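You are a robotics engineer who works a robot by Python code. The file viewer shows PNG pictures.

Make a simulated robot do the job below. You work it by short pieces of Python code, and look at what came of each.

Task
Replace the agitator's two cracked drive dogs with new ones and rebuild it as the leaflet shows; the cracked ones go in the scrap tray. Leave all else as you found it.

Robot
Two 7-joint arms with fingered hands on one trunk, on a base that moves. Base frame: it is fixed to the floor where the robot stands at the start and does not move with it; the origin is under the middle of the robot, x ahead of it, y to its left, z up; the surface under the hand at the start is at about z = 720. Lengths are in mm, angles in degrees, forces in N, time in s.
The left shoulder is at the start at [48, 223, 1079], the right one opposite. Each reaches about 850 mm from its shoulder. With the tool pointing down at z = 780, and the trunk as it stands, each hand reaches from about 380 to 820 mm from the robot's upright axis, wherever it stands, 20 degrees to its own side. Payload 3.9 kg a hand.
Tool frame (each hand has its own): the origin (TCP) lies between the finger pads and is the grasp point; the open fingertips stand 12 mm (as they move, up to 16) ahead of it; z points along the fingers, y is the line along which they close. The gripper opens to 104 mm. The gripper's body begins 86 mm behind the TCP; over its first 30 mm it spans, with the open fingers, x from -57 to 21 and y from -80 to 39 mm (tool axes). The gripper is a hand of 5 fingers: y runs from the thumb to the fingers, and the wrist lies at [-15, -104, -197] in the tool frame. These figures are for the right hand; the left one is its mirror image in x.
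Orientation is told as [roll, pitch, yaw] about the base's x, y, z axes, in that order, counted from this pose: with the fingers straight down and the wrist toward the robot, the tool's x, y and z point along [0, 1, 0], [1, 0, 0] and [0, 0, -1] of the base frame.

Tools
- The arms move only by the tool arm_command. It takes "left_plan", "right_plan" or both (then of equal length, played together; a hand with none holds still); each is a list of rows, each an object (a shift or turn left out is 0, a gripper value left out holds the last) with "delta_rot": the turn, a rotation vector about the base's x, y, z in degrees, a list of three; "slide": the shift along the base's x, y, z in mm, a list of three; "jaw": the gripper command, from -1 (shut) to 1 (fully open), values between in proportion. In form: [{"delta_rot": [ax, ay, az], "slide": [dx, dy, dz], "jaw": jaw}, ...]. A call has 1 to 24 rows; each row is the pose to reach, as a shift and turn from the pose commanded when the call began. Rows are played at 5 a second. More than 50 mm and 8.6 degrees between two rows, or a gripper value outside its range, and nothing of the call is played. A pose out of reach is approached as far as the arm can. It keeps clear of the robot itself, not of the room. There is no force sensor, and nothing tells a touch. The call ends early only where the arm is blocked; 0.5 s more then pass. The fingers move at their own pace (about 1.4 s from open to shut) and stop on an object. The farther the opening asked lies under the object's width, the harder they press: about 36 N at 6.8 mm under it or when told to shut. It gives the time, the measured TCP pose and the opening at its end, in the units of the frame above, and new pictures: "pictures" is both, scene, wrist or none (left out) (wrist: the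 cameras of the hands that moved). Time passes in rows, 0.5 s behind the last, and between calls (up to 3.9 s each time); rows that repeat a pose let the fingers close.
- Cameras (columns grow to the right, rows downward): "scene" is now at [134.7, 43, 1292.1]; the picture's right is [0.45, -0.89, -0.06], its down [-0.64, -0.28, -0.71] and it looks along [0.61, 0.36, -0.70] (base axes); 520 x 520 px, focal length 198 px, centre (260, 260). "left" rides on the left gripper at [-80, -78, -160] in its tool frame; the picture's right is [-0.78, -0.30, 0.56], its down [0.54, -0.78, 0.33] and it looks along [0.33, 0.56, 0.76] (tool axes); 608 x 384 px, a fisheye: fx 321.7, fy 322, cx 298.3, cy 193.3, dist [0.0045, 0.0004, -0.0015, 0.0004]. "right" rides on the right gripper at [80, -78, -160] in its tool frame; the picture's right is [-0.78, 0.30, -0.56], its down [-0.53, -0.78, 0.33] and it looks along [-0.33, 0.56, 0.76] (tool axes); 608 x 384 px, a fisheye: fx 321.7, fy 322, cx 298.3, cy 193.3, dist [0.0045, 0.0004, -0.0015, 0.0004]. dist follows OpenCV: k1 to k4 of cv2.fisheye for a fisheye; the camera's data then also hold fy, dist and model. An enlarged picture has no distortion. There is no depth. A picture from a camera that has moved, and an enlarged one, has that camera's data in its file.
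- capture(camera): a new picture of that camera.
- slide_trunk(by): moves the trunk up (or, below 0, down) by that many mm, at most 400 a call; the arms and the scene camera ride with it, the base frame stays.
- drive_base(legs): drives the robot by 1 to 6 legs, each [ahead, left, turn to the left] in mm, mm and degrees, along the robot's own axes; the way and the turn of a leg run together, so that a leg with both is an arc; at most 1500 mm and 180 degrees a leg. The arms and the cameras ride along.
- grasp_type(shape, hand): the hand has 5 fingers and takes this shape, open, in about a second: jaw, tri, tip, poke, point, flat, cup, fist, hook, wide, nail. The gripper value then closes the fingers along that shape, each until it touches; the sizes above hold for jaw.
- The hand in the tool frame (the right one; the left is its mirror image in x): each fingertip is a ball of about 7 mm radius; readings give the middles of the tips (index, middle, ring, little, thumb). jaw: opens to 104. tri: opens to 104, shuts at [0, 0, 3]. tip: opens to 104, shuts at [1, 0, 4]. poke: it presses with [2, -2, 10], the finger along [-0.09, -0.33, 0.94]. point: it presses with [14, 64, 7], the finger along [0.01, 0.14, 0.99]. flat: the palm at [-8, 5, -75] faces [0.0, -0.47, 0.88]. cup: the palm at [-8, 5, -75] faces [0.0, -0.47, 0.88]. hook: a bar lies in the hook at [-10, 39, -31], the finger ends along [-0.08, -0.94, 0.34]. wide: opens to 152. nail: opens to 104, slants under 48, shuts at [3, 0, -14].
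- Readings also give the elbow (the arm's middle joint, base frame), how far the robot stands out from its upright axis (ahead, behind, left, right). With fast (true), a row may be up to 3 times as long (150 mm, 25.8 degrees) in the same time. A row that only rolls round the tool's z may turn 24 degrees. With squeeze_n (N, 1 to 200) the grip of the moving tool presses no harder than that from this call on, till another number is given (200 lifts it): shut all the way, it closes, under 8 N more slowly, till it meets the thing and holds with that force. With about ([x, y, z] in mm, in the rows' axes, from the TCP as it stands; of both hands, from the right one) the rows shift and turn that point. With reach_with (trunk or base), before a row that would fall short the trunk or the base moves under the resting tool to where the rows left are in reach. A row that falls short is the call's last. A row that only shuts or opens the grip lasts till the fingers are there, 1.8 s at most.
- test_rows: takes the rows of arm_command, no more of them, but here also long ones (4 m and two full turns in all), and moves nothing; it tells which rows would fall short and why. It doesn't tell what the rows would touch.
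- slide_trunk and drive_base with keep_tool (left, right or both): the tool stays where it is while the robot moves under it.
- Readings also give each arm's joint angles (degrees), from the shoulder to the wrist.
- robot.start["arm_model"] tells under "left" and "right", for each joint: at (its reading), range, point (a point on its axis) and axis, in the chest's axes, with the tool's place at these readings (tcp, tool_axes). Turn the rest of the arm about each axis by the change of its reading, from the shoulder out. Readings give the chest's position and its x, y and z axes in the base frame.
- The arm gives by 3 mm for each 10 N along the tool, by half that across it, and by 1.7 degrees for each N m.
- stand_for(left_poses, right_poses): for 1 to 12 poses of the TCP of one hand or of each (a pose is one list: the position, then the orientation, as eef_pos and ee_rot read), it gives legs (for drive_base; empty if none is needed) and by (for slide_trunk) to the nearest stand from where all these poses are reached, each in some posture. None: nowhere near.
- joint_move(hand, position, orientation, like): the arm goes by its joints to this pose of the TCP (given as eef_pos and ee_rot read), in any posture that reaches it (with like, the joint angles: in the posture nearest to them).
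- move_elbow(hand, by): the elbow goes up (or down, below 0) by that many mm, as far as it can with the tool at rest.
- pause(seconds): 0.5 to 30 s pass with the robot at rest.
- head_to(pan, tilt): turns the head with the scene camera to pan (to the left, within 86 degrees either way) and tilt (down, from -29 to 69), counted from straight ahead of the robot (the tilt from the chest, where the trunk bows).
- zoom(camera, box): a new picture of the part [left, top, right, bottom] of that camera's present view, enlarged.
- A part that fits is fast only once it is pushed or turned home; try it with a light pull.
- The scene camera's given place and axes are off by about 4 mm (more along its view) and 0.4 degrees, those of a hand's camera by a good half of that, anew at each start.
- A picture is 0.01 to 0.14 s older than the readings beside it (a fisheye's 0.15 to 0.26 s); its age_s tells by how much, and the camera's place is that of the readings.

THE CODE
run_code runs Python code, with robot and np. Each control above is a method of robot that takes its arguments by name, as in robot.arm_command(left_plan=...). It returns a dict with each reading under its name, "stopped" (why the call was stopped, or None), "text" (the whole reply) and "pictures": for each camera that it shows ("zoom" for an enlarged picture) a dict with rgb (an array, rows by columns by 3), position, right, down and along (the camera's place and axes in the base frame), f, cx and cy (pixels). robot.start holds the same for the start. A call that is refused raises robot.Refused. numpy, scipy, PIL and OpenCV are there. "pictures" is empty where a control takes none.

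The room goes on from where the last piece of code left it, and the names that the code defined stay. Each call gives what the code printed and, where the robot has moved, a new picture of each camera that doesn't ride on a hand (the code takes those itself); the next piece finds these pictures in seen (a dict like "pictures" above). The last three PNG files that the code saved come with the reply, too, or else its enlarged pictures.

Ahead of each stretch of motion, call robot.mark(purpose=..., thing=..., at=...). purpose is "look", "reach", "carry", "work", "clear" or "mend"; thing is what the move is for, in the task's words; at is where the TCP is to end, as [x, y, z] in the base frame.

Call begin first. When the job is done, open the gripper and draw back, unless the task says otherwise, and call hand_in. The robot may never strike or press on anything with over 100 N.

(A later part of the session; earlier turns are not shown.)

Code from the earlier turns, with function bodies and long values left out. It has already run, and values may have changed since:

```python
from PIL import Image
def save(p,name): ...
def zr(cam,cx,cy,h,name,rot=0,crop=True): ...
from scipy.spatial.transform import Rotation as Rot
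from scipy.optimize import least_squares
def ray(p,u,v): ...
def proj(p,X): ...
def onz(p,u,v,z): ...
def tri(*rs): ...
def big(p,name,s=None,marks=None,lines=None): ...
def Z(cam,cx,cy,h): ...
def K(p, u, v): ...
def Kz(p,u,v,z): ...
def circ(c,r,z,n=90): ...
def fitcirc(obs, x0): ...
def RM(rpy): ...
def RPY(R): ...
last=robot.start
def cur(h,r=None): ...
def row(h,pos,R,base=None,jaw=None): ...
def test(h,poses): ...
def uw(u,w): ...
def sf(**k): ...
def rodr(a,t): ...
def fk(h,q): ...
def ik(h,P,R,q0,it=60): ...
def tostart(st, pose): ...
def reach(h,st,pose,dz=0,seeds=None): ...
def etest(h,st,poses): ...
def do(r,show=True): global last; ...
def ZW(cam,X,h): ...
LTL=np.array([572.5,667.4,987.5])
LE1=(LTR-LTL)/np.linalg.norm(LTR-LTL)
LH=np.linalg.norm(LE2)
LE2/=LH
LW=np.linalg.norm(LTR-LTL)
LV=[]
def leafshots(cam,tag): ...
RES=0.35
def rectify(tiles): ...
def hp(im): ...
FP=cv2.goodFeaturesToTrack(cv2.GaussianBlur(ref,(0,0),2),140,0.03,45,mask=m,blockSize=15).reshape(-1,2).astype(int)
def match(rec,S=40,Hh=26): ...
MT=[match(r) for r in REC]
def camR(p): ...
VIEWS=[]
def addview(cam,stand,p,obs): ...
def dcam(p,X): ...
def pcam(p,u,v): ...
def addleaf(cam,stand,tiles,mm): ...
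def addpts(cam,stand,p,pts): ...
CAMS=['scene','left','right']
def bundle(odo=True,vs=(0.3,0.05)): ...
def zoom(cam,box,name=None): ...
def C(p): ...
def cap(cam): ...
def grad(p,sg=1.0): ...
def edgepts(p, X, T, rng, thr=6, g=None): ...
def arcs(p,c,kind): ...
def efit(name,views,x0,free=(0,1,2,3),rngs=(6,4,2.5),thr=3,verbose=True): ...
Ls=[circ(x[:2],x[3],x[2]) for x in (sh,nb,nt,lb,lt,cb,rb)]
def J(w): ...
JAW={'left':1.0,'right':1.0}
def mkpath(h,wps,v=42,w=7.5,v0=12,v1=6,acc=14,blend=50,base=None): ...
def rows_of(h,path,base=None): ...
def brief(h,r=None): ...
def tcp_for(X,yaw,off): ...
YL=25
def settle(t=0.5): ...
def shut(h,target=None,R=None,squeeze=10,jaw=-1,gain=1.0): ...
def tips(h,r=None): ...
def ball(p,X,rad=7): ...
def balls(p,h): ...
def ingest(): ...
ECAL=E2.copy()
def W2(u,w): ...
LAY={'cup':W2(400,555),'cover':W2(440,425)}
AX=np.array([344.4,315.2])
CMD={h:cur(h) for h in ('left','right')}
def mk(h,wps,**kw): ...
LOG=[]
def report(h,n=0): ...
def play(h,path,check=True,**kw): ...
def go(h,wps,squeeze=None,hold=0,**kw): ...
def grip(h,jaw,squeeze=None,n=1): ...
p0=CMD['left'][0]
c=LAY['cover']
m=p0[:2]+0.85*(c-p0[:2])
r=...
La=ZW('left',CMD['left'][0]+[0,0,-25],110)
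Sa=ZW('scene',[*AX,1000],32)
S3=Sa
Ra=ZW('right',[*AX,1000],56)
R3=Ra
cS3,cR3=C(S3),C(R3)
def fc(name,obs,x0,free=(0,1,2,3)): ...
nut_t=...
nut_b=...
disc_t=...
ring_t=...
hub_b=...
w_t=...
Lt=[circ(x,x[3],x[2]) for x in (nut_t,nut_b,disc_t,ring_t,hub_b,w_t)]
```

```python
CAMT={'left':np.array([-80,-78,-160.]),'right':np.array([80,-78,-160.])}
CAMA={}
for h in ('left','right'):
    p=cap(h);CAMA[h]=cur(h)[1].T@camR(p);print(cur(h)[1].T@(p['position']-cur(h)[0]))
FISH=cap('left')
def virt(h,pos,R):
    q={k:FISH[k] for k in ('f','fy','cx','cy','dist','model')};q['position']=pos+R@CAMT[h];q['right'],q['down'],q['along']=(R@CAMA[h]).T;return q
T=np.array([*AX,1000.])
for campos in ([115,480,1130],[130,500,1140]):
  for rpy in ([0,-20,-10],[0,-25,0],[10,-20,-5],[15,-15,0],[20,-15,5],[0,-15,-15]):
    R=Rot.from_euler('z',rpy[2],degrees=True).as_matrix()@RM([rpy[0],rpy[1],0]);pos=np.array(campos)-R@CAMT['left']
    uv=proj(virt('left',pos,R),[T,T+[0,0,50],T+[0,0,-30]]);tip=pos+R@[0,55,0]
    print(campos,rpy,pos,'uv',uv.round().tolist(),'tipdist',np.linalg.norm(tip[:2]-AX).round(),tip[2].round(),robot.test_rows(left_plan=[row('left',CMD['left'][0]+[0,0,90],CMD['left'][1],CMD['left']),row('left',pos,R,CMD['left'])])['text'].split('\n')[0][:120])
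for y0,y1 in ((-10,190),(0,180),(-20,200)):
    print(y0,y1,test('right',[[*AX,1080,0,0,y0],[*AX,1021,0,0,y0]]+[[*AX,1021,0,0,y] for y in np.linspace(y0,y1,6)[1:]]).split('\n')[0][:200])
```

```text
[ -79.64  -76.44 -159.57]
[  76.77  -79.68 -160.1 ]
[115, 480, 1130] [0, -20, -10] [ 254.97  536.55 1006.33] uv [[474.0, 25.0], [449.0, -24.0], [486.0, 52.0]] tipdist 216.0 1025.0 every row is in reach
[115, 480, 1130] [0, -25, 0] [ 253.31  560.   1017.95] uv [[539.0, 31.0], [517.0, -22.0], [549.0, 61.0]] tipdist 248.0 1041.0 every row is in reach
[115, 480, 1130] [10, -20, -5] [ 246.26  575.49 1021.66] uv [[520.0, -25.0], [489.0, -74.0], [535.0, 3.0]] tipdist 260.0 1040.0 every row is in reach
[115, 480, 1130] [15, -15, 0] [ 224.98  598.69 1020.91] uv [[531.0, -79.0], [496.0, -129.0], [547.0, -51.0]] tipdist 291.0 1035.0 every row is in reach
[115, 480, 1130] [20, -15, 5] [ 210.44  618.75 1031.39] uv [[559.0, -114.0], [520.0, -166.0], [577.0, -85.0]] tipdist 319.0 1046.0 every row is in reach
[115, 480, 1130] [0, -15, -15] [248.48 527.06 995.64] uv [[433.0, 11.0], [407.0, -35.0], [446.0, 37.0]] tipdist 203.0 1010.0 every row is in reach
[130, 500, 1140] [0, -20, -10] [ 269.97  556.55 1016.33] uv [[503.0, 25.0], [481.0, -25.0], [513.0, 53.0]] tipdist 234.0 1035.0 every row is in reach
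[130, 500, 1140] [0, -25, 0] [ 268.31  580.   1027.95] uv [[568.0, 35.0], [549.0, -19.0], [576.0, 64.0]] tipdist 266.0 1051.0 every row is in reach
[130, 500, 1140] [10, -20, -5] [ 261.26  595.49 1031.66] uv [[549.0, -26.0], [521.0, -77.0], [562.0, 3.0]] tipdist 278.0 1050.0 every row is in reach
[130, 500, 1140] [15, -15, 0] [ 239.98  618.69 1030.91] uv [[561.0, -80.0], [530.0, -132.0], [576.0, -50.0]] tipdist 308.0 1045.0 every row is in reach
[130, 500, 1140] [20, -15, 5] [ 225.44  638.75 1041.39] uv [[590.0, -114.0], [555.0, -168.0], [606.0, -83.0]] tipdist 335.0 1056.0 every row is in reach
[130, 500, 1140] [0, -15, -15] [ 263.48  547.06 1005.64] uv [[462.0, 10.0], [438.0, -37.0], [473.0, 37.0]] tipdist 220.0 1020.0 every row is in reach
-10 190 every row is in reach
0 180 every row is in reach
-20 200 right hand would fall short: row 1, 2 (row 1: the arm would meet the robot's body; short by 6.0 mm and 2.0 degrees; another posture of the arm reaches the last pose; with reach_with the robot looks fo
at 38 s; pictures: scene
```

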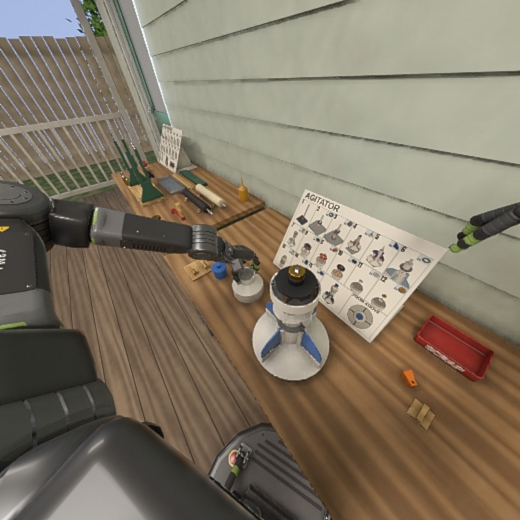

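```python
print(last['right_eef_pos'],last['right_ee_rot'],last['chest position'],last['chest axes'])
p=cap('right');print(p['position'],camR(p).T)
for c,tag,t in LV:
    if t and c=='right':print(tag,t[0]['position'],t[0]['along'])
leafshots('scene','s5');leafshots('right','s5');ingest()
E2,o2,PT2=bundle(False,vs=(0.6,0.1))
```

```text
[563.4, 156.8, 1080.0] [-0.3, 0.0, 88.7] [138.5, -12.4, 1089.4] [[0.7414, 0.6592, -0.1254], [-0.6645, 0.7473, -0.0004], [0.0935, 0.0836, 0.9921]]
[ 484.    78.9 1239.7] [[ 0.78  0.28  0.56]
 [ 0.52 -0.79 -0.33]
 [ 0.35  0.55 -0.76]]
s1 [ 324.9 -157.5 1240.4] [ 0.63  0.18 -0.76]
s2 [ 481.7   79.5 1239.9] [ 0.35  0.55 -0.76]
s4 [ 482.2   78.4 1239.2] [ 0.35  0.55 -0.76]
scene s5 127
right s5 134
scene 0 93 rms 0.13 view err [ 0.08 -0.06  0.14  0.02 -0.   -0.  ]
left 0 139 rms 0.01 view err [-0.63  0.28  0.36  0.06  0.04 -0.03]
right 0 51 rms 0.22 view err [-0.11  0.4   0.43 -0.05 -0.01  0.04]
scene 1 114 rms 0.16 view err [-0.1   0.28  0.26  0.01  0.01 -0.01]
left 1 134 rms 0.22 view err [ 0.27 -0.29 -0.14 -0.03  0.01 -0.02]
right 1 148 rms 0.22 view err [ 0.26  0.16  0.54 -0.01 -0.07 -0.09]
scene 0 22 rms 0.33 view err [ 0.11 -0.32 -0.4   0.   -0.02  0.01]
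left 0 16 rms 0.33 view err [-0.17 -0.1  -0.02  0.03 -0.02 -0.04]
right 0 21 rms 0.27 view err [ 0.07  0.17 -0.31 -0.06  0.06  0.03]
left 1 105 rms 0.16 view err [ 0.15 -0.15 -0.41 -0.05 -0.08  0.08]
left 1 99 rms 0.21 view err [ 0.32  0.07  0.22  0.01  0.04 -0.  ]
scene 1 79 rms 0.13 view err [-0.15  0.27  0.05  0.   -0.   -0.01]
right 1 134 rms 0.2 view err [ 0.42  0.03 -0.11  0.05  0.   -0.1 ]
scene 1 127 rms 0.14 view err [ 0.09 -0.12  0.03 -0.02 -0.01 -0.  ]
right 1 134 rms 0.21 view err [-0.87 -1.21 -0.64  0.06  0.08  0.1 ]
cost 85.00413948545139 
E [[ 0.8   1.01  5.1   0.18 -0.18 -0.13]
 [ 0.03 -1.71  0.3   0.07  0.01 -0.06]
 [-0.73 -0.95 -1.38 -0.    0.26 -0.04]] 
sd [[0.68 1.12 1.13 0.08 0.09 0.08]
 [0.93 0.82 1.22 0.09 0.07 0.08]
 [0.95 0.87 1.25 0.08 0.08 0.08]] 
odo [ 0.  0. -0.] [0. 0. 0.] plane [-0.2   3.99 11.75]
at 38 s; pictures: 331_zoom.png, 332_zoom.png, 333_zoom.png
```

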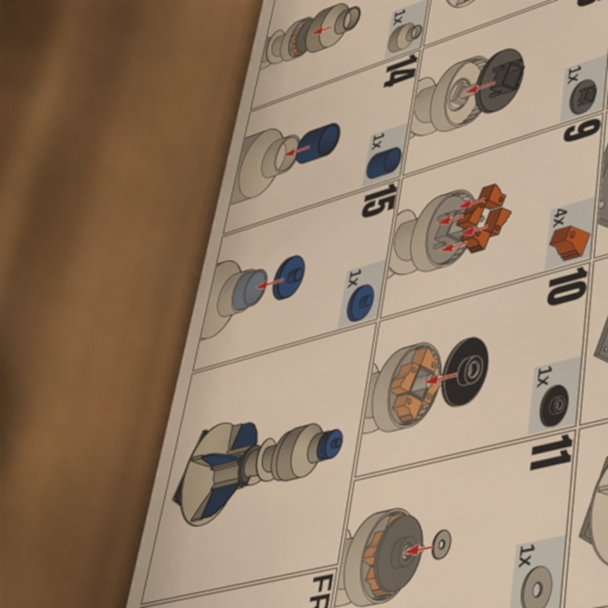

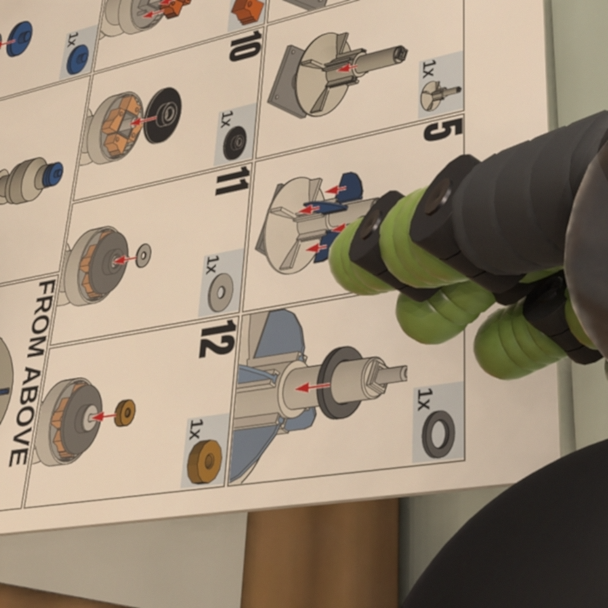

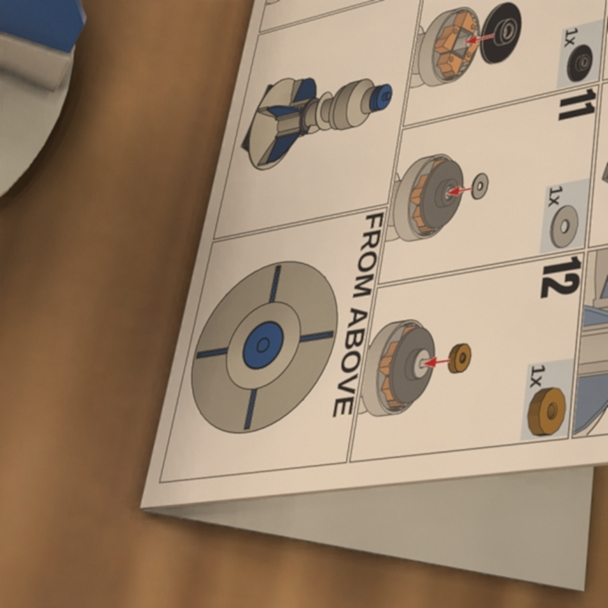

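```python
import inspect
def bundle2(vs=(0.6,0.1),verbose=True):
    names=sorted({k for V in VIEWS for k in V['obs'] if k[0]=='P' and sum(k in W['obs'] for W in VIEWS)>1});ni={k:i for i,k in enumerate(names)}
    P0=np.array([tri(*[(V['pos'],V['R']@V['obs'][k]) for V in VIEWS if k in V['obs']])[0] for k in names])
    nV=len(VIEWS);AB=-10+FP*RES;N=np.cross(LE1,LE2)
    ir=[i for i,V in enumerate(VIEWS) if V['cam']=='left' and ('L',0) in V['obs']][0];Vr=VIEWS[ir]
    Dr=np.array([dcam(LV[1][2][0],LTL+a*LE1+b*LE2) for a,b in AB])
    pre=[]
    for V in VIEWS:
        kl=[k for k in V['obs'] if k[0]=='L'];kp=[k for k in V['obs'] if k in ni]
        pre.append((np.array([k[1] for k in kl],int),np.array([ni[k] for k in kp],int),np.array([V['obs'][k] for k in kl+kp]),np.array([0.00015]*len(kl)+[0.0003]*len(kp))))
    def unpack(x): return x[:18].reshape(3,6),x[18:21],x[21:21+6*nV].reshape(nV,6),x[21+6*nV:].reshape(-1,3)
    def pose(V,e,v): return V['pos']+V['R']@(e[:3]+v[:3]),V['R']@Rot.from_rotvec(e[3:]+v[3:],degrees=True).as_matrix()
    def lp(E,pl,ve):
        p,R=pose(Vr,E[1],ve[ir]);n=N+pl[1]*1e-3*LE1+pl[2]*1e-3*LE2;c=LTL+200*LE1+150*LE2+pl[0]*N
        D=Dr@R.T;return p+D*(((c-p)@n)/(D@n))[:,None]
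    def res(x):
        E,pl,ve,P=unpack(x);out=[];LP=lp(E,pl,ve)
        for V,v,(il,ip,O,sg) in zip(VIEWS,ve,pre):
            p,R=pose(V,E[CAMS.index(V['cam'])],v);d=(np.vstack([LP[il],P[ip]])-p)@R;d/=np.linalg.norm(d,axis=1)[:,None]
            out.append(((d-O)/sg[:,None]).ravel())
        out+=[(E/np.array([[3,3,4,.3,.3,.3],[1.7,1.7,2.4,.18,.18,.18],[1.7,1.7,2.4,.18,.18,.18]])).ravel(),(ve/np.array([vs[0]]*3+[vs[1]]*3)).ravel()]
        return np.concatenate(out)
    s=least_squares(res,np.r_[ECAL.ravel(),0,4,12,np.zeros(6*nV),P0.ravel()],loss='soft_l1',f_scale=2.5,x_scale='jac',max_nfev=30)
    E,pl,ve,P=unpack(s.x);sd=np.sqrt(np.diag(np.linalg.pinv(s.jac.T@s.jac)))
    if verbose: print('E',E,'\nsd',sd[:18].reshape(3,6),'\nview err sd',ve.std(0))
    return E,lp(E,pl,ve),{k[1]:P[i] for k,i in ni.items()},[pose(V,E[CAMS.index(V['cam'])],v) for V,v in zip(VIEWS,ve)]
ECAL,LMAP,PT,VP=bundle2()
LOC={}
def locate(cam,add=True):
    p=cap(cam);key=(cam,last['clock'])
    if key in LOC: return LOC[key]
    n=leafshots(cam,'t%.1f'%last['clock']);t=LV[-1][2];mm=match(rectify(t)) if n else {};MT.append(mm)
    q=C(p);p0,Rq=q['position'],camR(q)
    if len(mm)>=12:
        if add: addleaf(cam,1,t,mm)
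        O=np.array([dcam(t[0],X) for X in mm.values()]);X=LMAP[list(mm)]
        def res(v):
            d=(X-p0-v[:3])@(Rq@Rot.from_rotvec(v[3:],degrees=True).as_matrix());d/=np.linalg.norm(d,axis=1)[:,None]
            return np.r_[((d-O)/0.00015).ravel(),v[:3]/1.0,v[3:]/0.15]
        v=least_squares(res,np.zeros(6),loss='soft_l1',f_scale=2.5).x
        p0=p0+v[:3];Rq=Rq@Rot.from_rotvec(v[3:],degrees=True).as_matrix();print('loc',cam,len(mm),v)
    else: print('loc',cam,'no leaflet',len(mm))
    LOC[key]=(p0,Rq);return LOC[key]
def withpose(p,pr):
    q=dict(p);q['position']=pr[0];q['right'],q['down'],q['along']=pr[1].T;return q
def ZL(cam,X,h): pr=locate(cam);return withpose(ZW(cam,X,h),pr)
cS3=withpose(S3,locate('scene',False));cR3=withpose(R3,locate('right',False))
print('stud top',tri(K(cS3,534,342),K(cR3,569,172)),PT['knob'],PT['Abot'],PT['p1'])
for campos in ([120,480,1140],):
  for rpy in ([0,-35,-20],[-10,-30,-15],[-15,-25,-15],[-20,-20,-10],[-10,-35,-10]):
    R=RM(rpy);pos=np.array(campos)-R@CAMT['left']
    uv=proj(virt('left',pos,R),[T,T+[0,0,50],T+[0,0,-30],LTL+LW*LE1/2+LH*LE2/2]);tip=pos+R@[0,45,0]
    print(campos,rpy,pos,'uv',uv.round().tolist(),'tipdist',np.linalg.norm(tip[:2]-AX).round(),tip[2].round(),robot.test_rows(left_plan=[row('left',CMD['left'][0]+[0,0,90],CMD['left'][1],CMD['left']),row('left',pos,R,CMD['left'])])['text'].split('\n')[0][:120])
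Image.new('RGB',(8,8)).save('a.png')
```

```text
E [[ 1.02  0.99  5.05  0.17 -0.18 -0.13]
 [ 0.18 -2.18  0.26  0.04  0.02 -0.06]
 [-0.62 -0.55 -1.37  0.02  0.25 -0.04]] 
sd [[0.61 1.06 1.1  0.07 0.08 0.08]
 [0.88 0.76 1.17 0.08 0.07 0.08]
 [0.92 0.81 1.2  0.07 0.08 0.08]] 
view err sd [0.43 0.52 0.46 0.04 0.05 0.05]
loc scene 127 [ 0.36  0.03  0.2  -0.03 -0.03  0.01]
loc right 134 [-1.64  0.43  0.53  0.04  0.07  0.09]
stud top (array([ 344.61,  314.61, 1029.5 ]), [0.25896127075902825, 0.25896127075923964]) [ 343.95  314.52 1097.93] [556.86 105.6  721.67] [551.31  84.86 724.77]
[120, 480, 1140] [0, -35, -20] [ 293.64  501.93 1053.67] uv [[484.0, 126.0], [460.0, 80.0], [496.0, 152.0], [373.0, 242.0]] tipdist 175.0 1079.0 every row is in reach
[120, 480, 1140] [-10, -30, -15] [ 281.26  489.59 1030.51] uv [[455.0, 126.0], [437.0, 77.0], [464.0, 152.0], [331.0, 225.0]] tipdist 166.0 1053.0 every row is in reach
[120, 480, 1140] [-15, -25, -15] [ 269.11  477.18 1014.13] uv [[425.0, 116.0], [409.0, 68.0], [432.0, 143.0], [296.0, 209.0]] tipdist 156.0 1033.0 every row is in reach
[120, 480, 1140] [-20, -20, -10] [255.59 476.86 999.68] uv [[421.0, 101.0], [411.0, 51.0], [425.0, 128.0], [283.0, 181.0]] tipdist 161.0 1015.0 every row is in reach
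[120, 480, 1140] [-10, -35, -10] [ 288.63  502.05 1044.29] uv [[493.0, 142.0], [476.0, 92.0], [500.0, 170.0], [364.0, 238.0]] tipdist 181.0 1070.0 every row is in reach
at 38 s; pictures: scene, a.png
```

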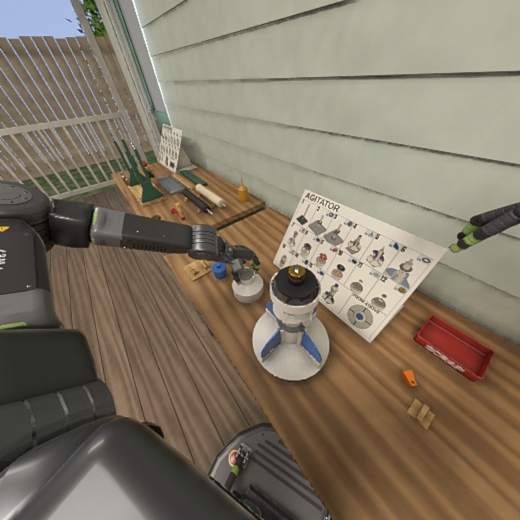

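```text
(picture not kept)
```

```python
ROBS=RM([-12,-30,-12]);POBS=np.array([105,495,1122.])-ROBS@CAMT['left'];print(POBS)
robot.mark(purpose='clear',thing='cover',at=POBS.tolist())
r=grip('left',J(76))
CoverOpen=ZW('left',CMD['left'][0]+[0,0,-25],110)
p0=CMD['left'][0]
r=go('left',[dict(p=p0+[0,0,70],b=45),dict(p=POBS,R=ROBS)],v0=10,v1=4,acc=10)
print(r['left_elbow'])
save(cap('left'),'a.png')
L4=ZL('left',[*AX,1000],52);big(L4,'b.png',lines=[])
```

```text
[ 265.1   506.96 1011.06]
left cmd [295.58 535.59 800.3 ] [ 0.  0. 25.] | meas-cmd [ 0.22  1.71 -0.3 ] [ 0.01  0.22 -0.  ] | w 75.9 q [-52.4, 115.8, 35.3, 113.4, 60.6, -30.5, 48.7] t 40.6 rows 0 stopped None
  tips [[-9.2, 44.7, 4.2], [9.4, 45.2, 3.5], [25.1, -6.3, -55.5], [35.6, -7.6, -62.1], [-0.8, -46.2, 2.8]]
left cmd [ 265.1   506.96 1011.06] [-12. -30. -12.] | meas-cmd [2.4  1.14 0.24] [ 0.21  0.16 -0.  ] | w 76.0 q [-35.5, 95.3, 47.5, 101.9, 153.4, -53.6, -56.1] t 43.3 rows 11 stopped None
[-165.9, 449.8, 1106.3]
loc left 106 [ 0.81 -0.91  0.3  -0.13 -0.23 -0.19]
at 43 s; pictures: scene, a.png, b.png
```

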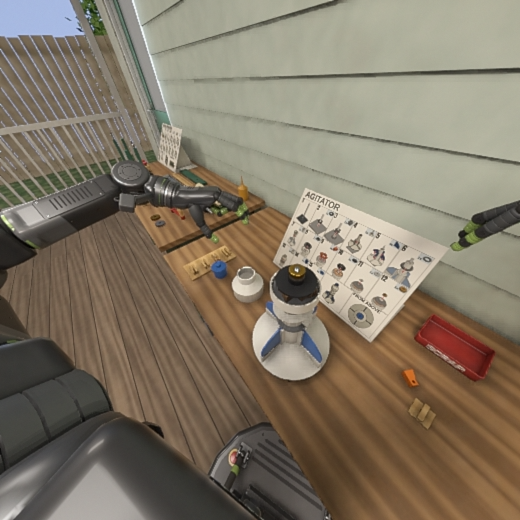

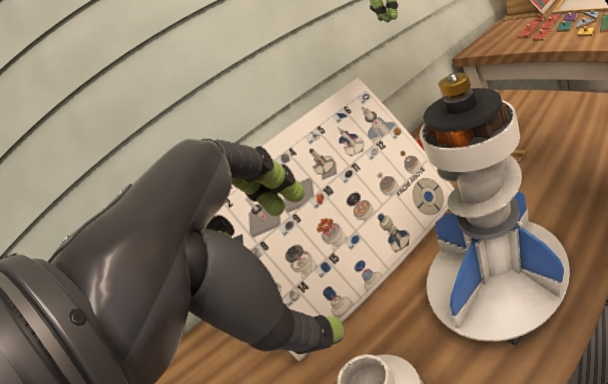

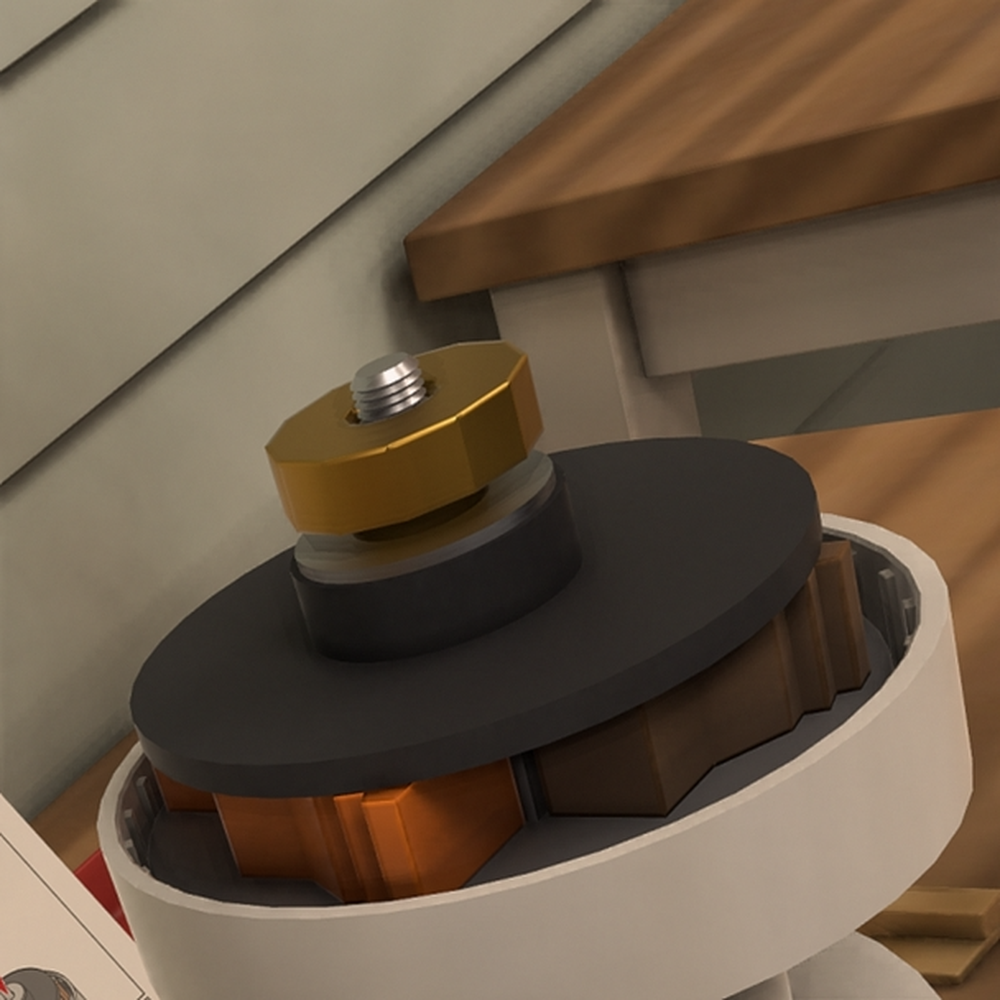

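```python
S4=ZL('scene',[*AX,1000],32);R4=ZL('right',[*AX,1000],56)
print('stud',tri(K(cS3,534,342),K(cR3,569,172),K(L4,384,368)))
nut_t=fc('nut top',[(cS3,[(408,386),(441,428),(501,455),(567,458),(626,436),(659,394),(656,347),(411,333),(447,293),(506,275),(570,280)]),(cR3,[(454,139),(453,178),(486,222),(542,257),(598,277),(646,277),(673,255),(671,214),(486,120),(535,123)]),(L4,[(266,447),(277,464),(320,463),(390,446),(460,415),(510,382),(528,355),(505,341),(460,344),(290,418)])],[344.4,315.2,1024,15])
nut_b=fc('nut bot',[(cS3,[(435,480),(499,510),(563,514),(620,492)]),(cR3,[(484,276),(540,313),(596,332),(643,331),(668,312)]),(L4,[(298,532),(340,535),(408,521),(477,490),(527,457),(542,427)])],[*nut_t[:2],1013,nut_t[3]],free=(2,))
V3=[S4,R4,L4]
disc_t=efit('disc top',[(S4,[(95,265)]),(R4,[(95,265)]),(L4,[(-100,100)])],[344.4,315,996,40.3],rngs=(10,5,2.5),thr=1.5)
ring_t=efit('ring top',[(S4,[(-110,110)]),(R4,[(-110,110)]),(L4,[(-100,100)])],[344.4,315,980.5,50.3],rngs=(4,3,2),thr=1.5)
hub_b=fc('hub base',[(cS3,[(390,540),(440,595),(520,617),(600,603),(648,555)]),(cR3,[(443,320),(500,385),(600,424),(660,405)]),(L4,[(312,645),(360,661),(450,648),(530,612),(580,562)])],[*disc_t[:3],16])
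w_t=fc('washer top',[(cS3,[(420,505),(480,537),(540,545),(610,527),(645,490)]),(cR3,[(450,258),(500,318),(570,354),(630,361),(668,335)]),(L4,[(296,562),(340,573),(420,560),(490,527),(550,478),(545,452)])],[*nut_t[:2],1010,15])
w_b=fc('washer bot',[(L4,[(300,578),(345,585),(420,572),(500,533),(555,488)])],w_t,free=(2,))
boss=fc('boss',[(L4,[(356,536),(390,541),(440,527),(485,497)])],[*nut_t[:2],w_t[2],9],free=(3,))
Lt=[circ(x,x[3],x[2]) for x in (nut_t,nut_b,disc_t,ring_t,hub_b,w_t,w_b,boss)]
big(L4,'a.png',lines=Lt);big(R4,'b.png',lines=Lt)
```

```text
loc scene 127 [ 0.17  0.07  0.05 -0.03 -0.02  0.01]
loc right 134 [-1.57  0.68 -0.6   0.    0.03  0.08]
stud (array([ 344.61,  314.61, 1029.51]), [0.26141088189831124, 0.25655371682320777, 0.0058060071698963715])
nut top [ 344.7   314.8  1024.97   14.78] maxres px 3.1
nut bot [ 344.7   314.8  1015.16   14.78] maxres px 2.5
disc top [344.78 314.69 997.14  39.96] n [50, 47, 64] med px 0.23
ring top [343.94 314.68 980.73  49.96] n [69, 71, 65] med px 0.24
hub base [344.76 314.92 997.65  16.  ] maxres px 5.9
washer top [ 344.62  315.01 1010.16   15.25] maxres px 3.6
washer bot [ 344.62  315.01 1008.38   15.25] maxres px 2.7
boss [ 344.7   314.8  1010.16    7.96] maxres px 1.9
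at 43 s; pictures: a.png, b.png
```

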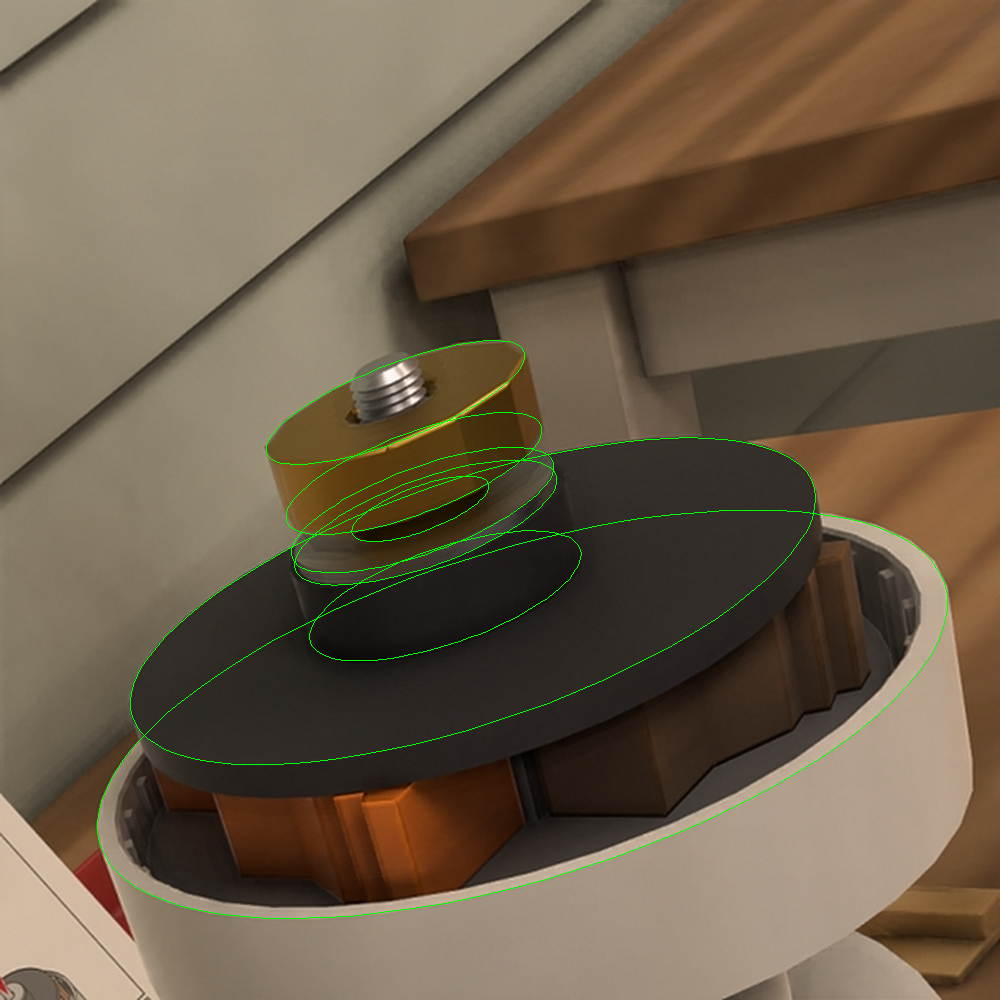

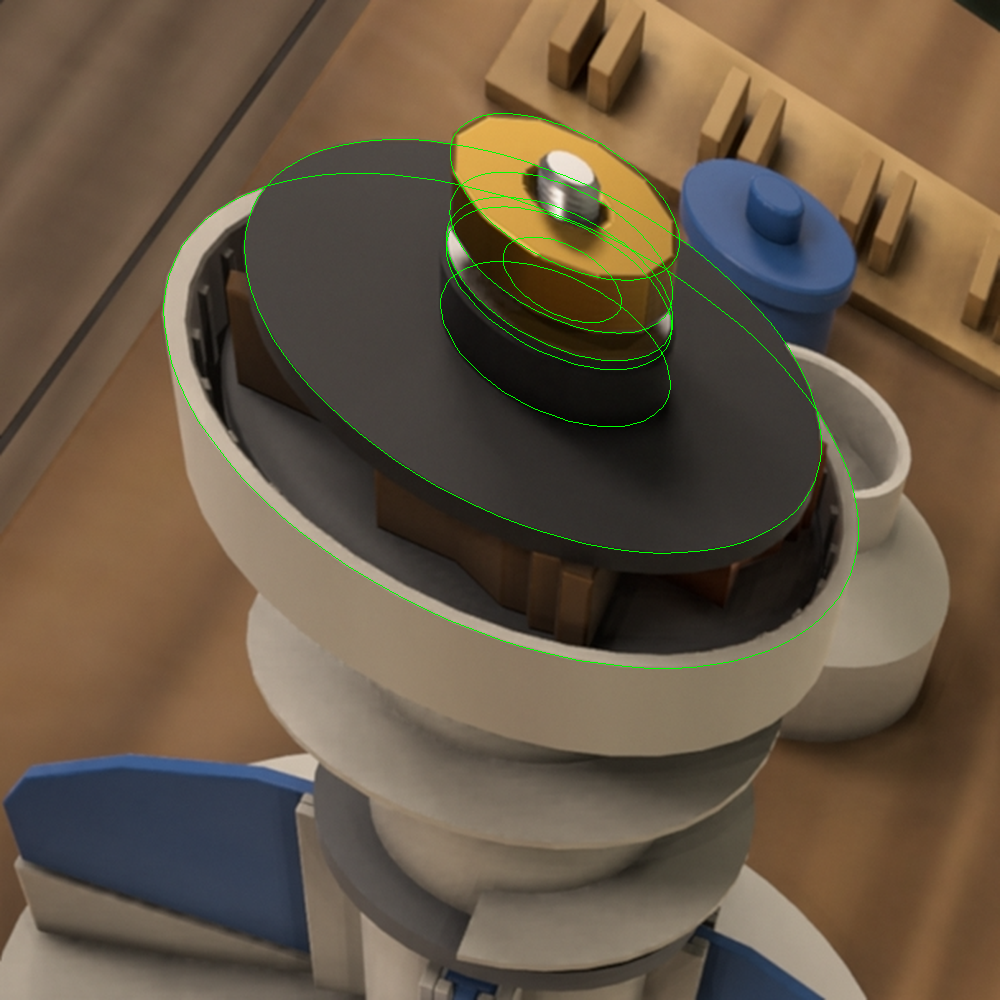

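```python
AX=np.array([344.65,314.7]);RING=ring_t.copy()
CMD['right']=(np.array([564.3,155.7,1079.7]),RM([-.27,-.07,88.7]))
HE={'left':[],'right':[]}
def he(h):
    p=cap(h);P,R=cur(h);HE[h].append((R.T@(p['position']-P),R.T@camR(p)))
he('right');he('left')
Y0=-5
pn=np.array([*AX,1024.3])
robot.mark(purpose='reach',thing='nut',at=pn.tolist())
r=do(robot.grasp_type(shape='tri',hand='right'),False);report('right');he('right')
r=go('right',[dict(p=pn+[12,-10,62],yaw=Y0,jaw=J(52),b=40),dict(p=pn+[0,0,24])],v0=10,v1=3,acc=10,hold=1)
print(r['right_fingertips'],r['right_elbow']);he('right')
Ra=ZL('right',[*AX,1024],70);La=ZL('left',[*AX,1030],52)
big(Ra,'a.png',lines=Lt[:3]+balls(Ra,'right'));big(La,'b.png',lines=Lt[:3]+balls(La,'right'))
print([x[0] for x in HE['right']])
```

```text
right cmd [ 564.3  155.7 1079.7] [-0.27 -0.07 88.7 ] | meas-cmd [-0.5 -0.6  0. ] [-0.07 -0.03 -0.  ] | w 101.8 q [106.9, 53.3, -63.2, 112.7, 99.0, -83.4, 16.6] t 44.2 rows 0 stopped None
right cmd [ 344.65  314.7  1048.3 ] [ 0.  0. -5.] | meas-cmd [-1.05 -0.4  -0.2 ] [-0.31 -0.07  0.1 ] | w 52.5 q [139.9, -13.5, -98.2, 84.1, 108.5, -106.1, 135.3] t 48.8 rows 18 stopped None
[[7.9, 33.9, 4.2], [-8.6, 32.8, 4.3], [-25.6, -7.2, -54.9], [-35.6, -8.3, -61.4], [-0.2, -34.2, 2.2]] [426.7, 71.4, 1294.2]
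loc right 137 [-2.55  0.3  -0.99  0.07  0.17 -0.07]
loc left 106 [ 1.44 -0.94  0.57  0.01 -0.01 -0.01]
[array([  77.62,  -77.6 , -160.71]), array([  77.72,  -77.6 , -160.81]), array([  81.52,  -76.24, -160.76])]
at 49 s; pictures: scene, a.png, b.png
```

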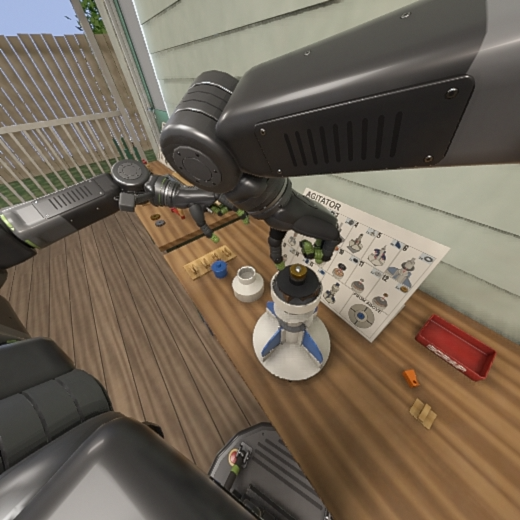

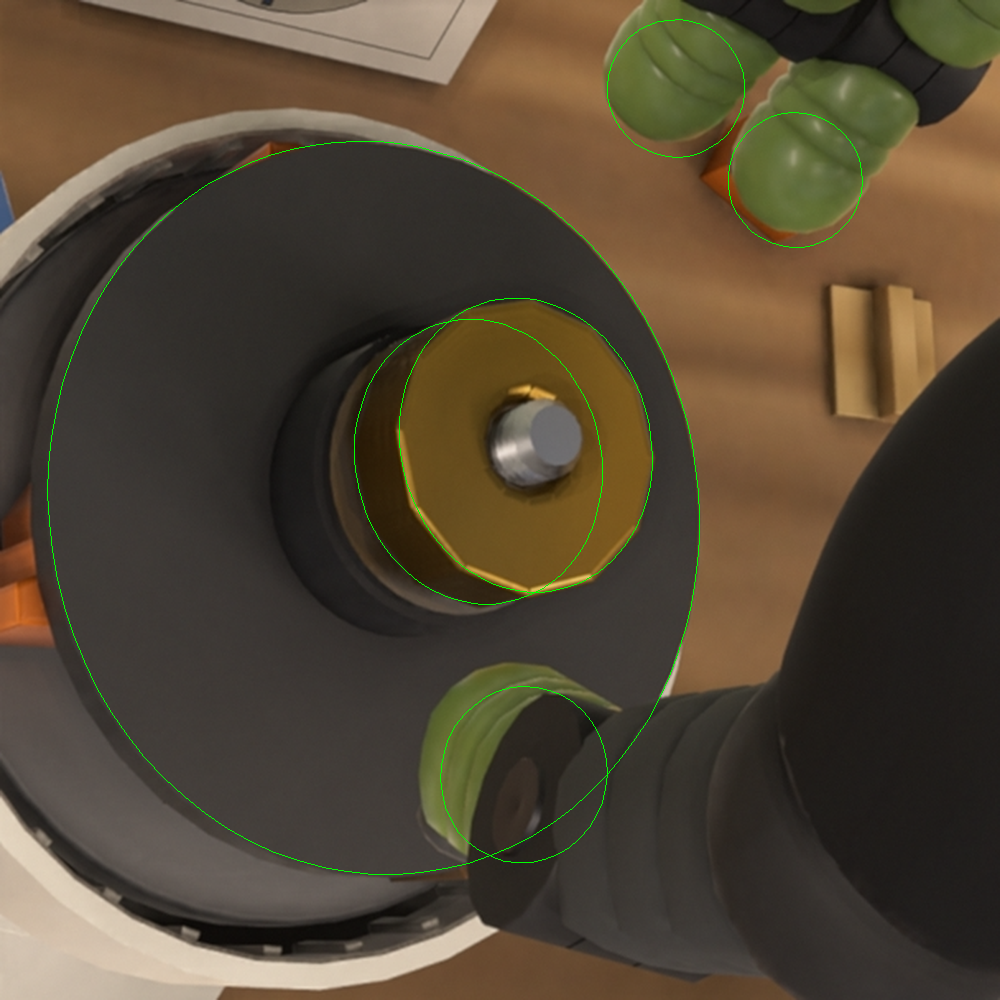

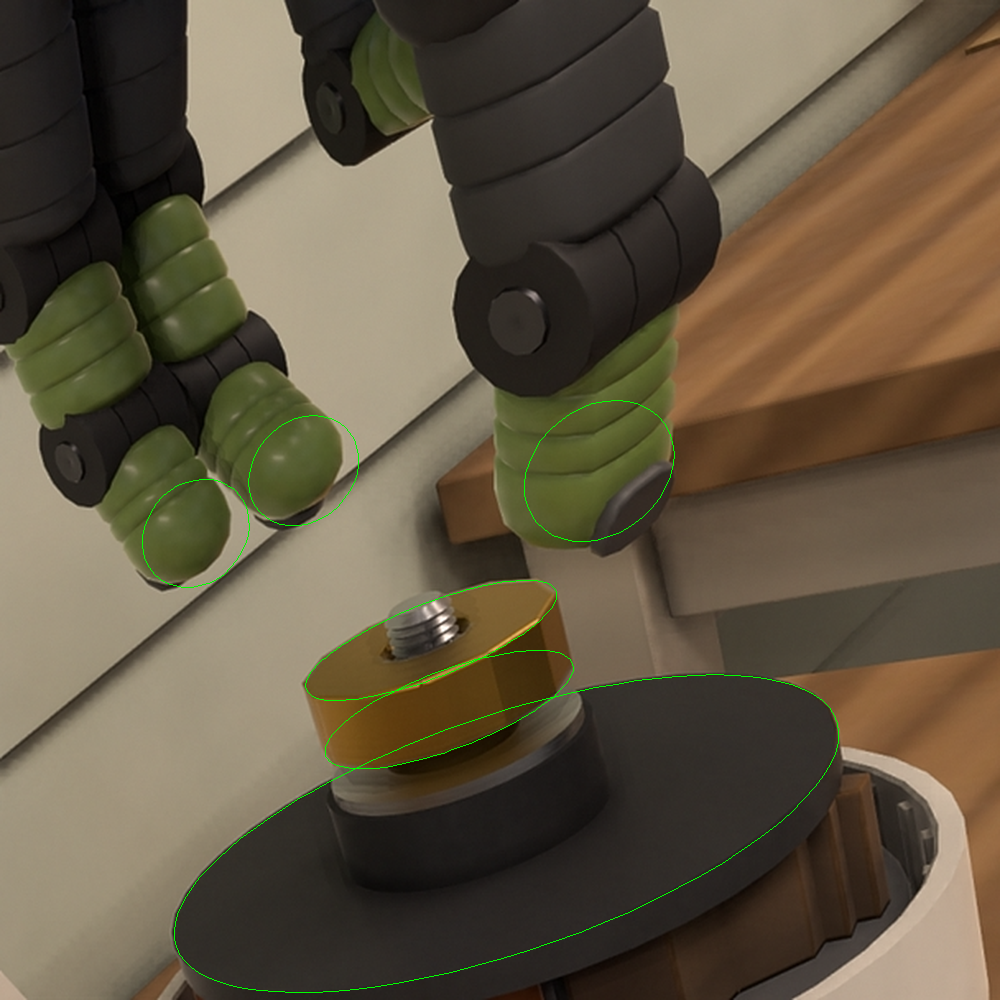

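```python
def addhe(h,V,pos,rot): R=RM(rot);HE[h].append((R.T@(V['pos']-np.array(pos)),R.T@V['R']))
RV=[V for V in VIEWS if V['cam']=='right'];LVv=[V for V in VIEWS if V['cam']=='left']
for V in RV:print(V['pos'])
for V in LVv:print(V['pos'])
HE['right']=HE['right'][1:]
addhe('right',RV[0],[436.2,-156.0,1080.5],[-0.4,-0.2,47.2]);addhe('right',RV[1],[564.2,155.4,1079.9],[-0.3,-0.1,88.7]);addhe('right',RV[2],[427.8,86.1,1211.2],[-0.1,0.1,-0.1]);addhe('right',RV[3],[565.2,155.1,1078.9],[-0.2,-0.1,88.7]);addhe('right',RV[4],[563.4,156.8,1080.0],[-0.3,0,88.7])
addhe('left',LVv[0],[328.0,443.2,1280.2],[-0.1,0,0]);addhe('left',LVv[1],[84.7,532.6,1280.2],[-0.1,0,41.5]);addhe('left',LVv[2],[328.0,443.6,1280.2],[-0.1,0,0]);addhe('left',LVv[3],[344.8,313.0,1126.9],[0.1,-0.1,25.3]);addhe('left',LVv[4],[345.7,312.9,1096.3],[-0.1,0,24.7]);he('left')
def handeye(h):
    T=np.array([x[0] for x in HE[h]]);Rm=Rot.from_matrix([x[1] for x in HE[h]]).mean().as_matrix()
    t=T.mean(0);w=len(T)/1.0**2;t=(t*w+CAMT[h]/0.3**2)/(w+1/0.3**2)
    e=ECAL[CAMS.index(h)];return t+Rm@e[:3],Rm@Rot.from_rotvec(e[3:],degrees=True).as_matrix()
for h in HE: print(h,np.array([x[0] for x in HE[h]]).mean(0),np.array([x[0] for x in HE[h]]).std(0),handeye(h)[0])
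def truetcp(h):
    pc,Rc=locate(h);t,Rm=handeye(h);R=Rc@Rm.T;return pc-R@t,R
P,R=truetcp('right');print(P,RPY(R),'cmd',CMD['right'][0],'meas',cur('right')[0])
def balls2(p,h):
    P,R=truetcp(h);return [ball(p,X) for X in (P+np.array(last[h+'_fingertips'])@R.T)[[0,1,4]]]
big(Ra,'a.png',lines=Lt[:3]+balls2(Ra,'right'));big(La,'b.png',lines=Lt[:3]+balls2(La,'right'))
```

```text
[ 324.9 -157.5 1240.4]
[ 481.7   79.5 1239.9]
[ 351.   166.7 1372.5]
[ 482.2   78.4 1239.2]
[ 484.    78.9 1239.7]
[ 483.6   79.3 1240. ]
[ 274.4  402.9 1208.3]
[ 251.2  362.6 1438.7]
[  79.9  422.1 1438.2]
[ 251.2  363.  1438.6]
[ 309.5  206.9 1285.4]
[ 308.6  207.9 1255.7]
[ 107.3  495.  1122.8]
[ 107.   495.4 1122.6]
left [ -80.57  -77.34 -158.93] [0.37 0.61 0.79] [ -81.44  -75.96 -160.01]
right [  79.47  -77.52 -160.71] [1.55 1.12 0.33] [  81.03  -78.33 -161.16]
[ 343.2   315.79 1048.  ] [-0.39 -0.3  -4.97] cmd [ 344.65  314.7  1048.3 ] meas [ 343.6  314.3 1048.1]
at 49 s; pictures: a.png, b.png
```

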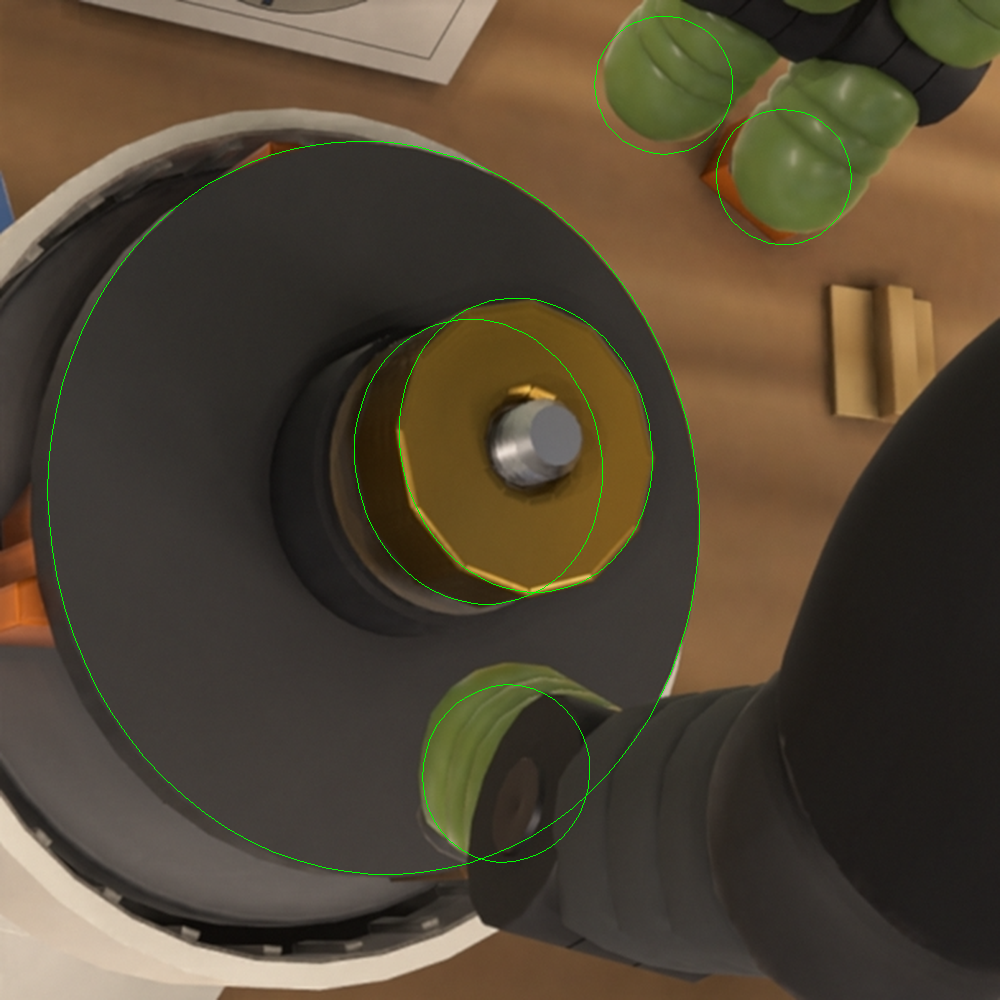

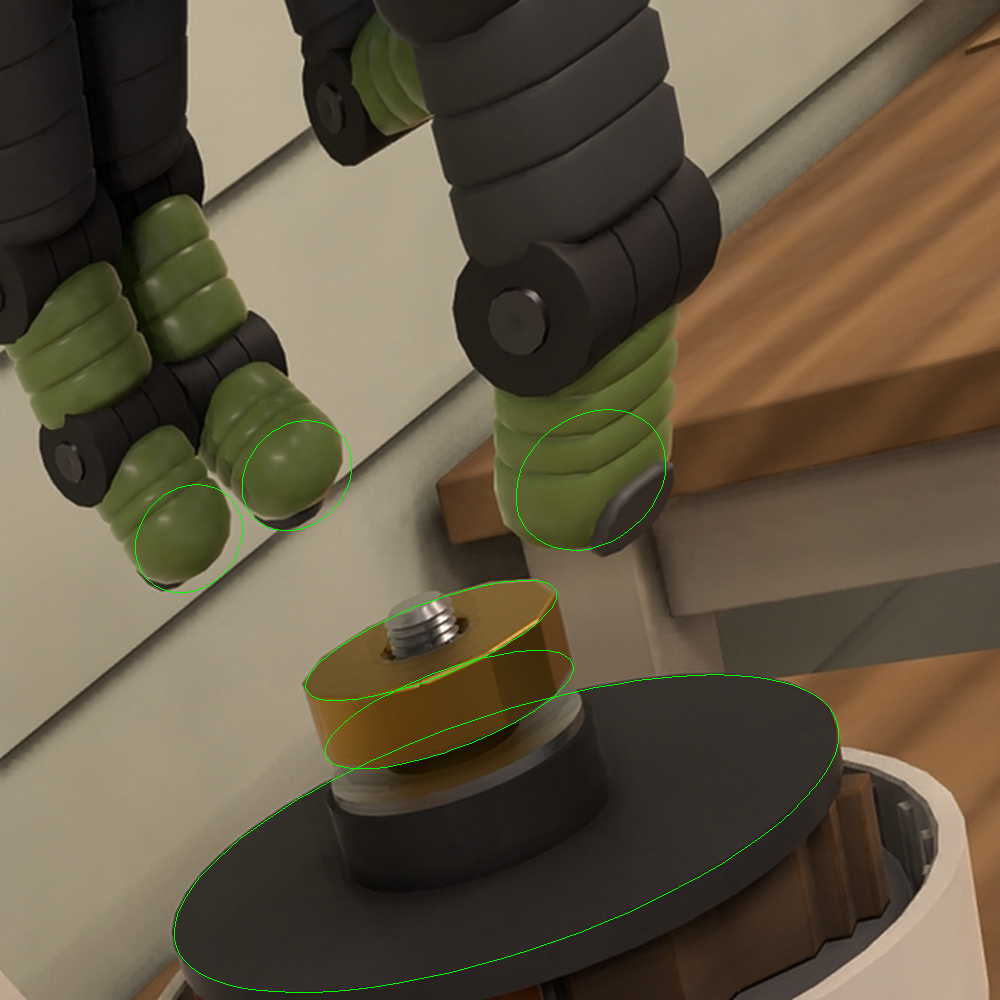

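```python
pn=np.array([344.8,314.2,1024.0])
r=go('right',[dict(p=pn,jaw=J(42))],v=10,v0=8,v1=2,acc=5)
r=grip('right',-1,squeeze=20,n=3);he('right')
P,R=truetcp('right');print(P,RPY(R))
Ra=ZL('right',[*AX,1020],60);La=ZL('left',[*AX,1020],51)
big(Ra,'a.png',lines=Lt[:3]);big(La,'b.png',lines=Lt[:3]);NutRef=Ra;NutRefL=La
```

```text
right cmd [ 344.8  314.2 1024. ] [ 0.  0. -5.] | meas-cmd [-0.9 -0.7  0.3] [-0.3   0.03  0.1 ] | w 42.0 q [137.9, -13.8, -99.5, 86.5, 107.4, -104.2, 138.0] t 49.9 rows 4 stopped None
right cmd [ 344.8  314.2 1024. ] [ 0.  0. -5.] | meas-cmd [-1.2 -1.1  0.3] [-0.31 -0.07  0.1 ] | w 23.2 q [137.9, -13.8, -99.5, 86.6, 107.4, -104.2, 138.0] t 51.7 rows 0 stopped None
  tips [[8.9, 18.8, 3.5], [-8.8, 16.6, 4.2], [-25.1, -7.0, -59.9], [-36.3, -6.6, -66.0], [0.4, -18.1, 2.6]]
loc right 133 [-3.25  0.46 -0.39  0.05  0.1  -0.06]
[ 342.69  313.99 1023.95] [-0.44 -0.27 -4.97]
loc left 106 [ 1.34 -0.71 -0.04  0.07 -0.01 -0.01]
at 52 s; pictures: scene, a.png, b.png
```

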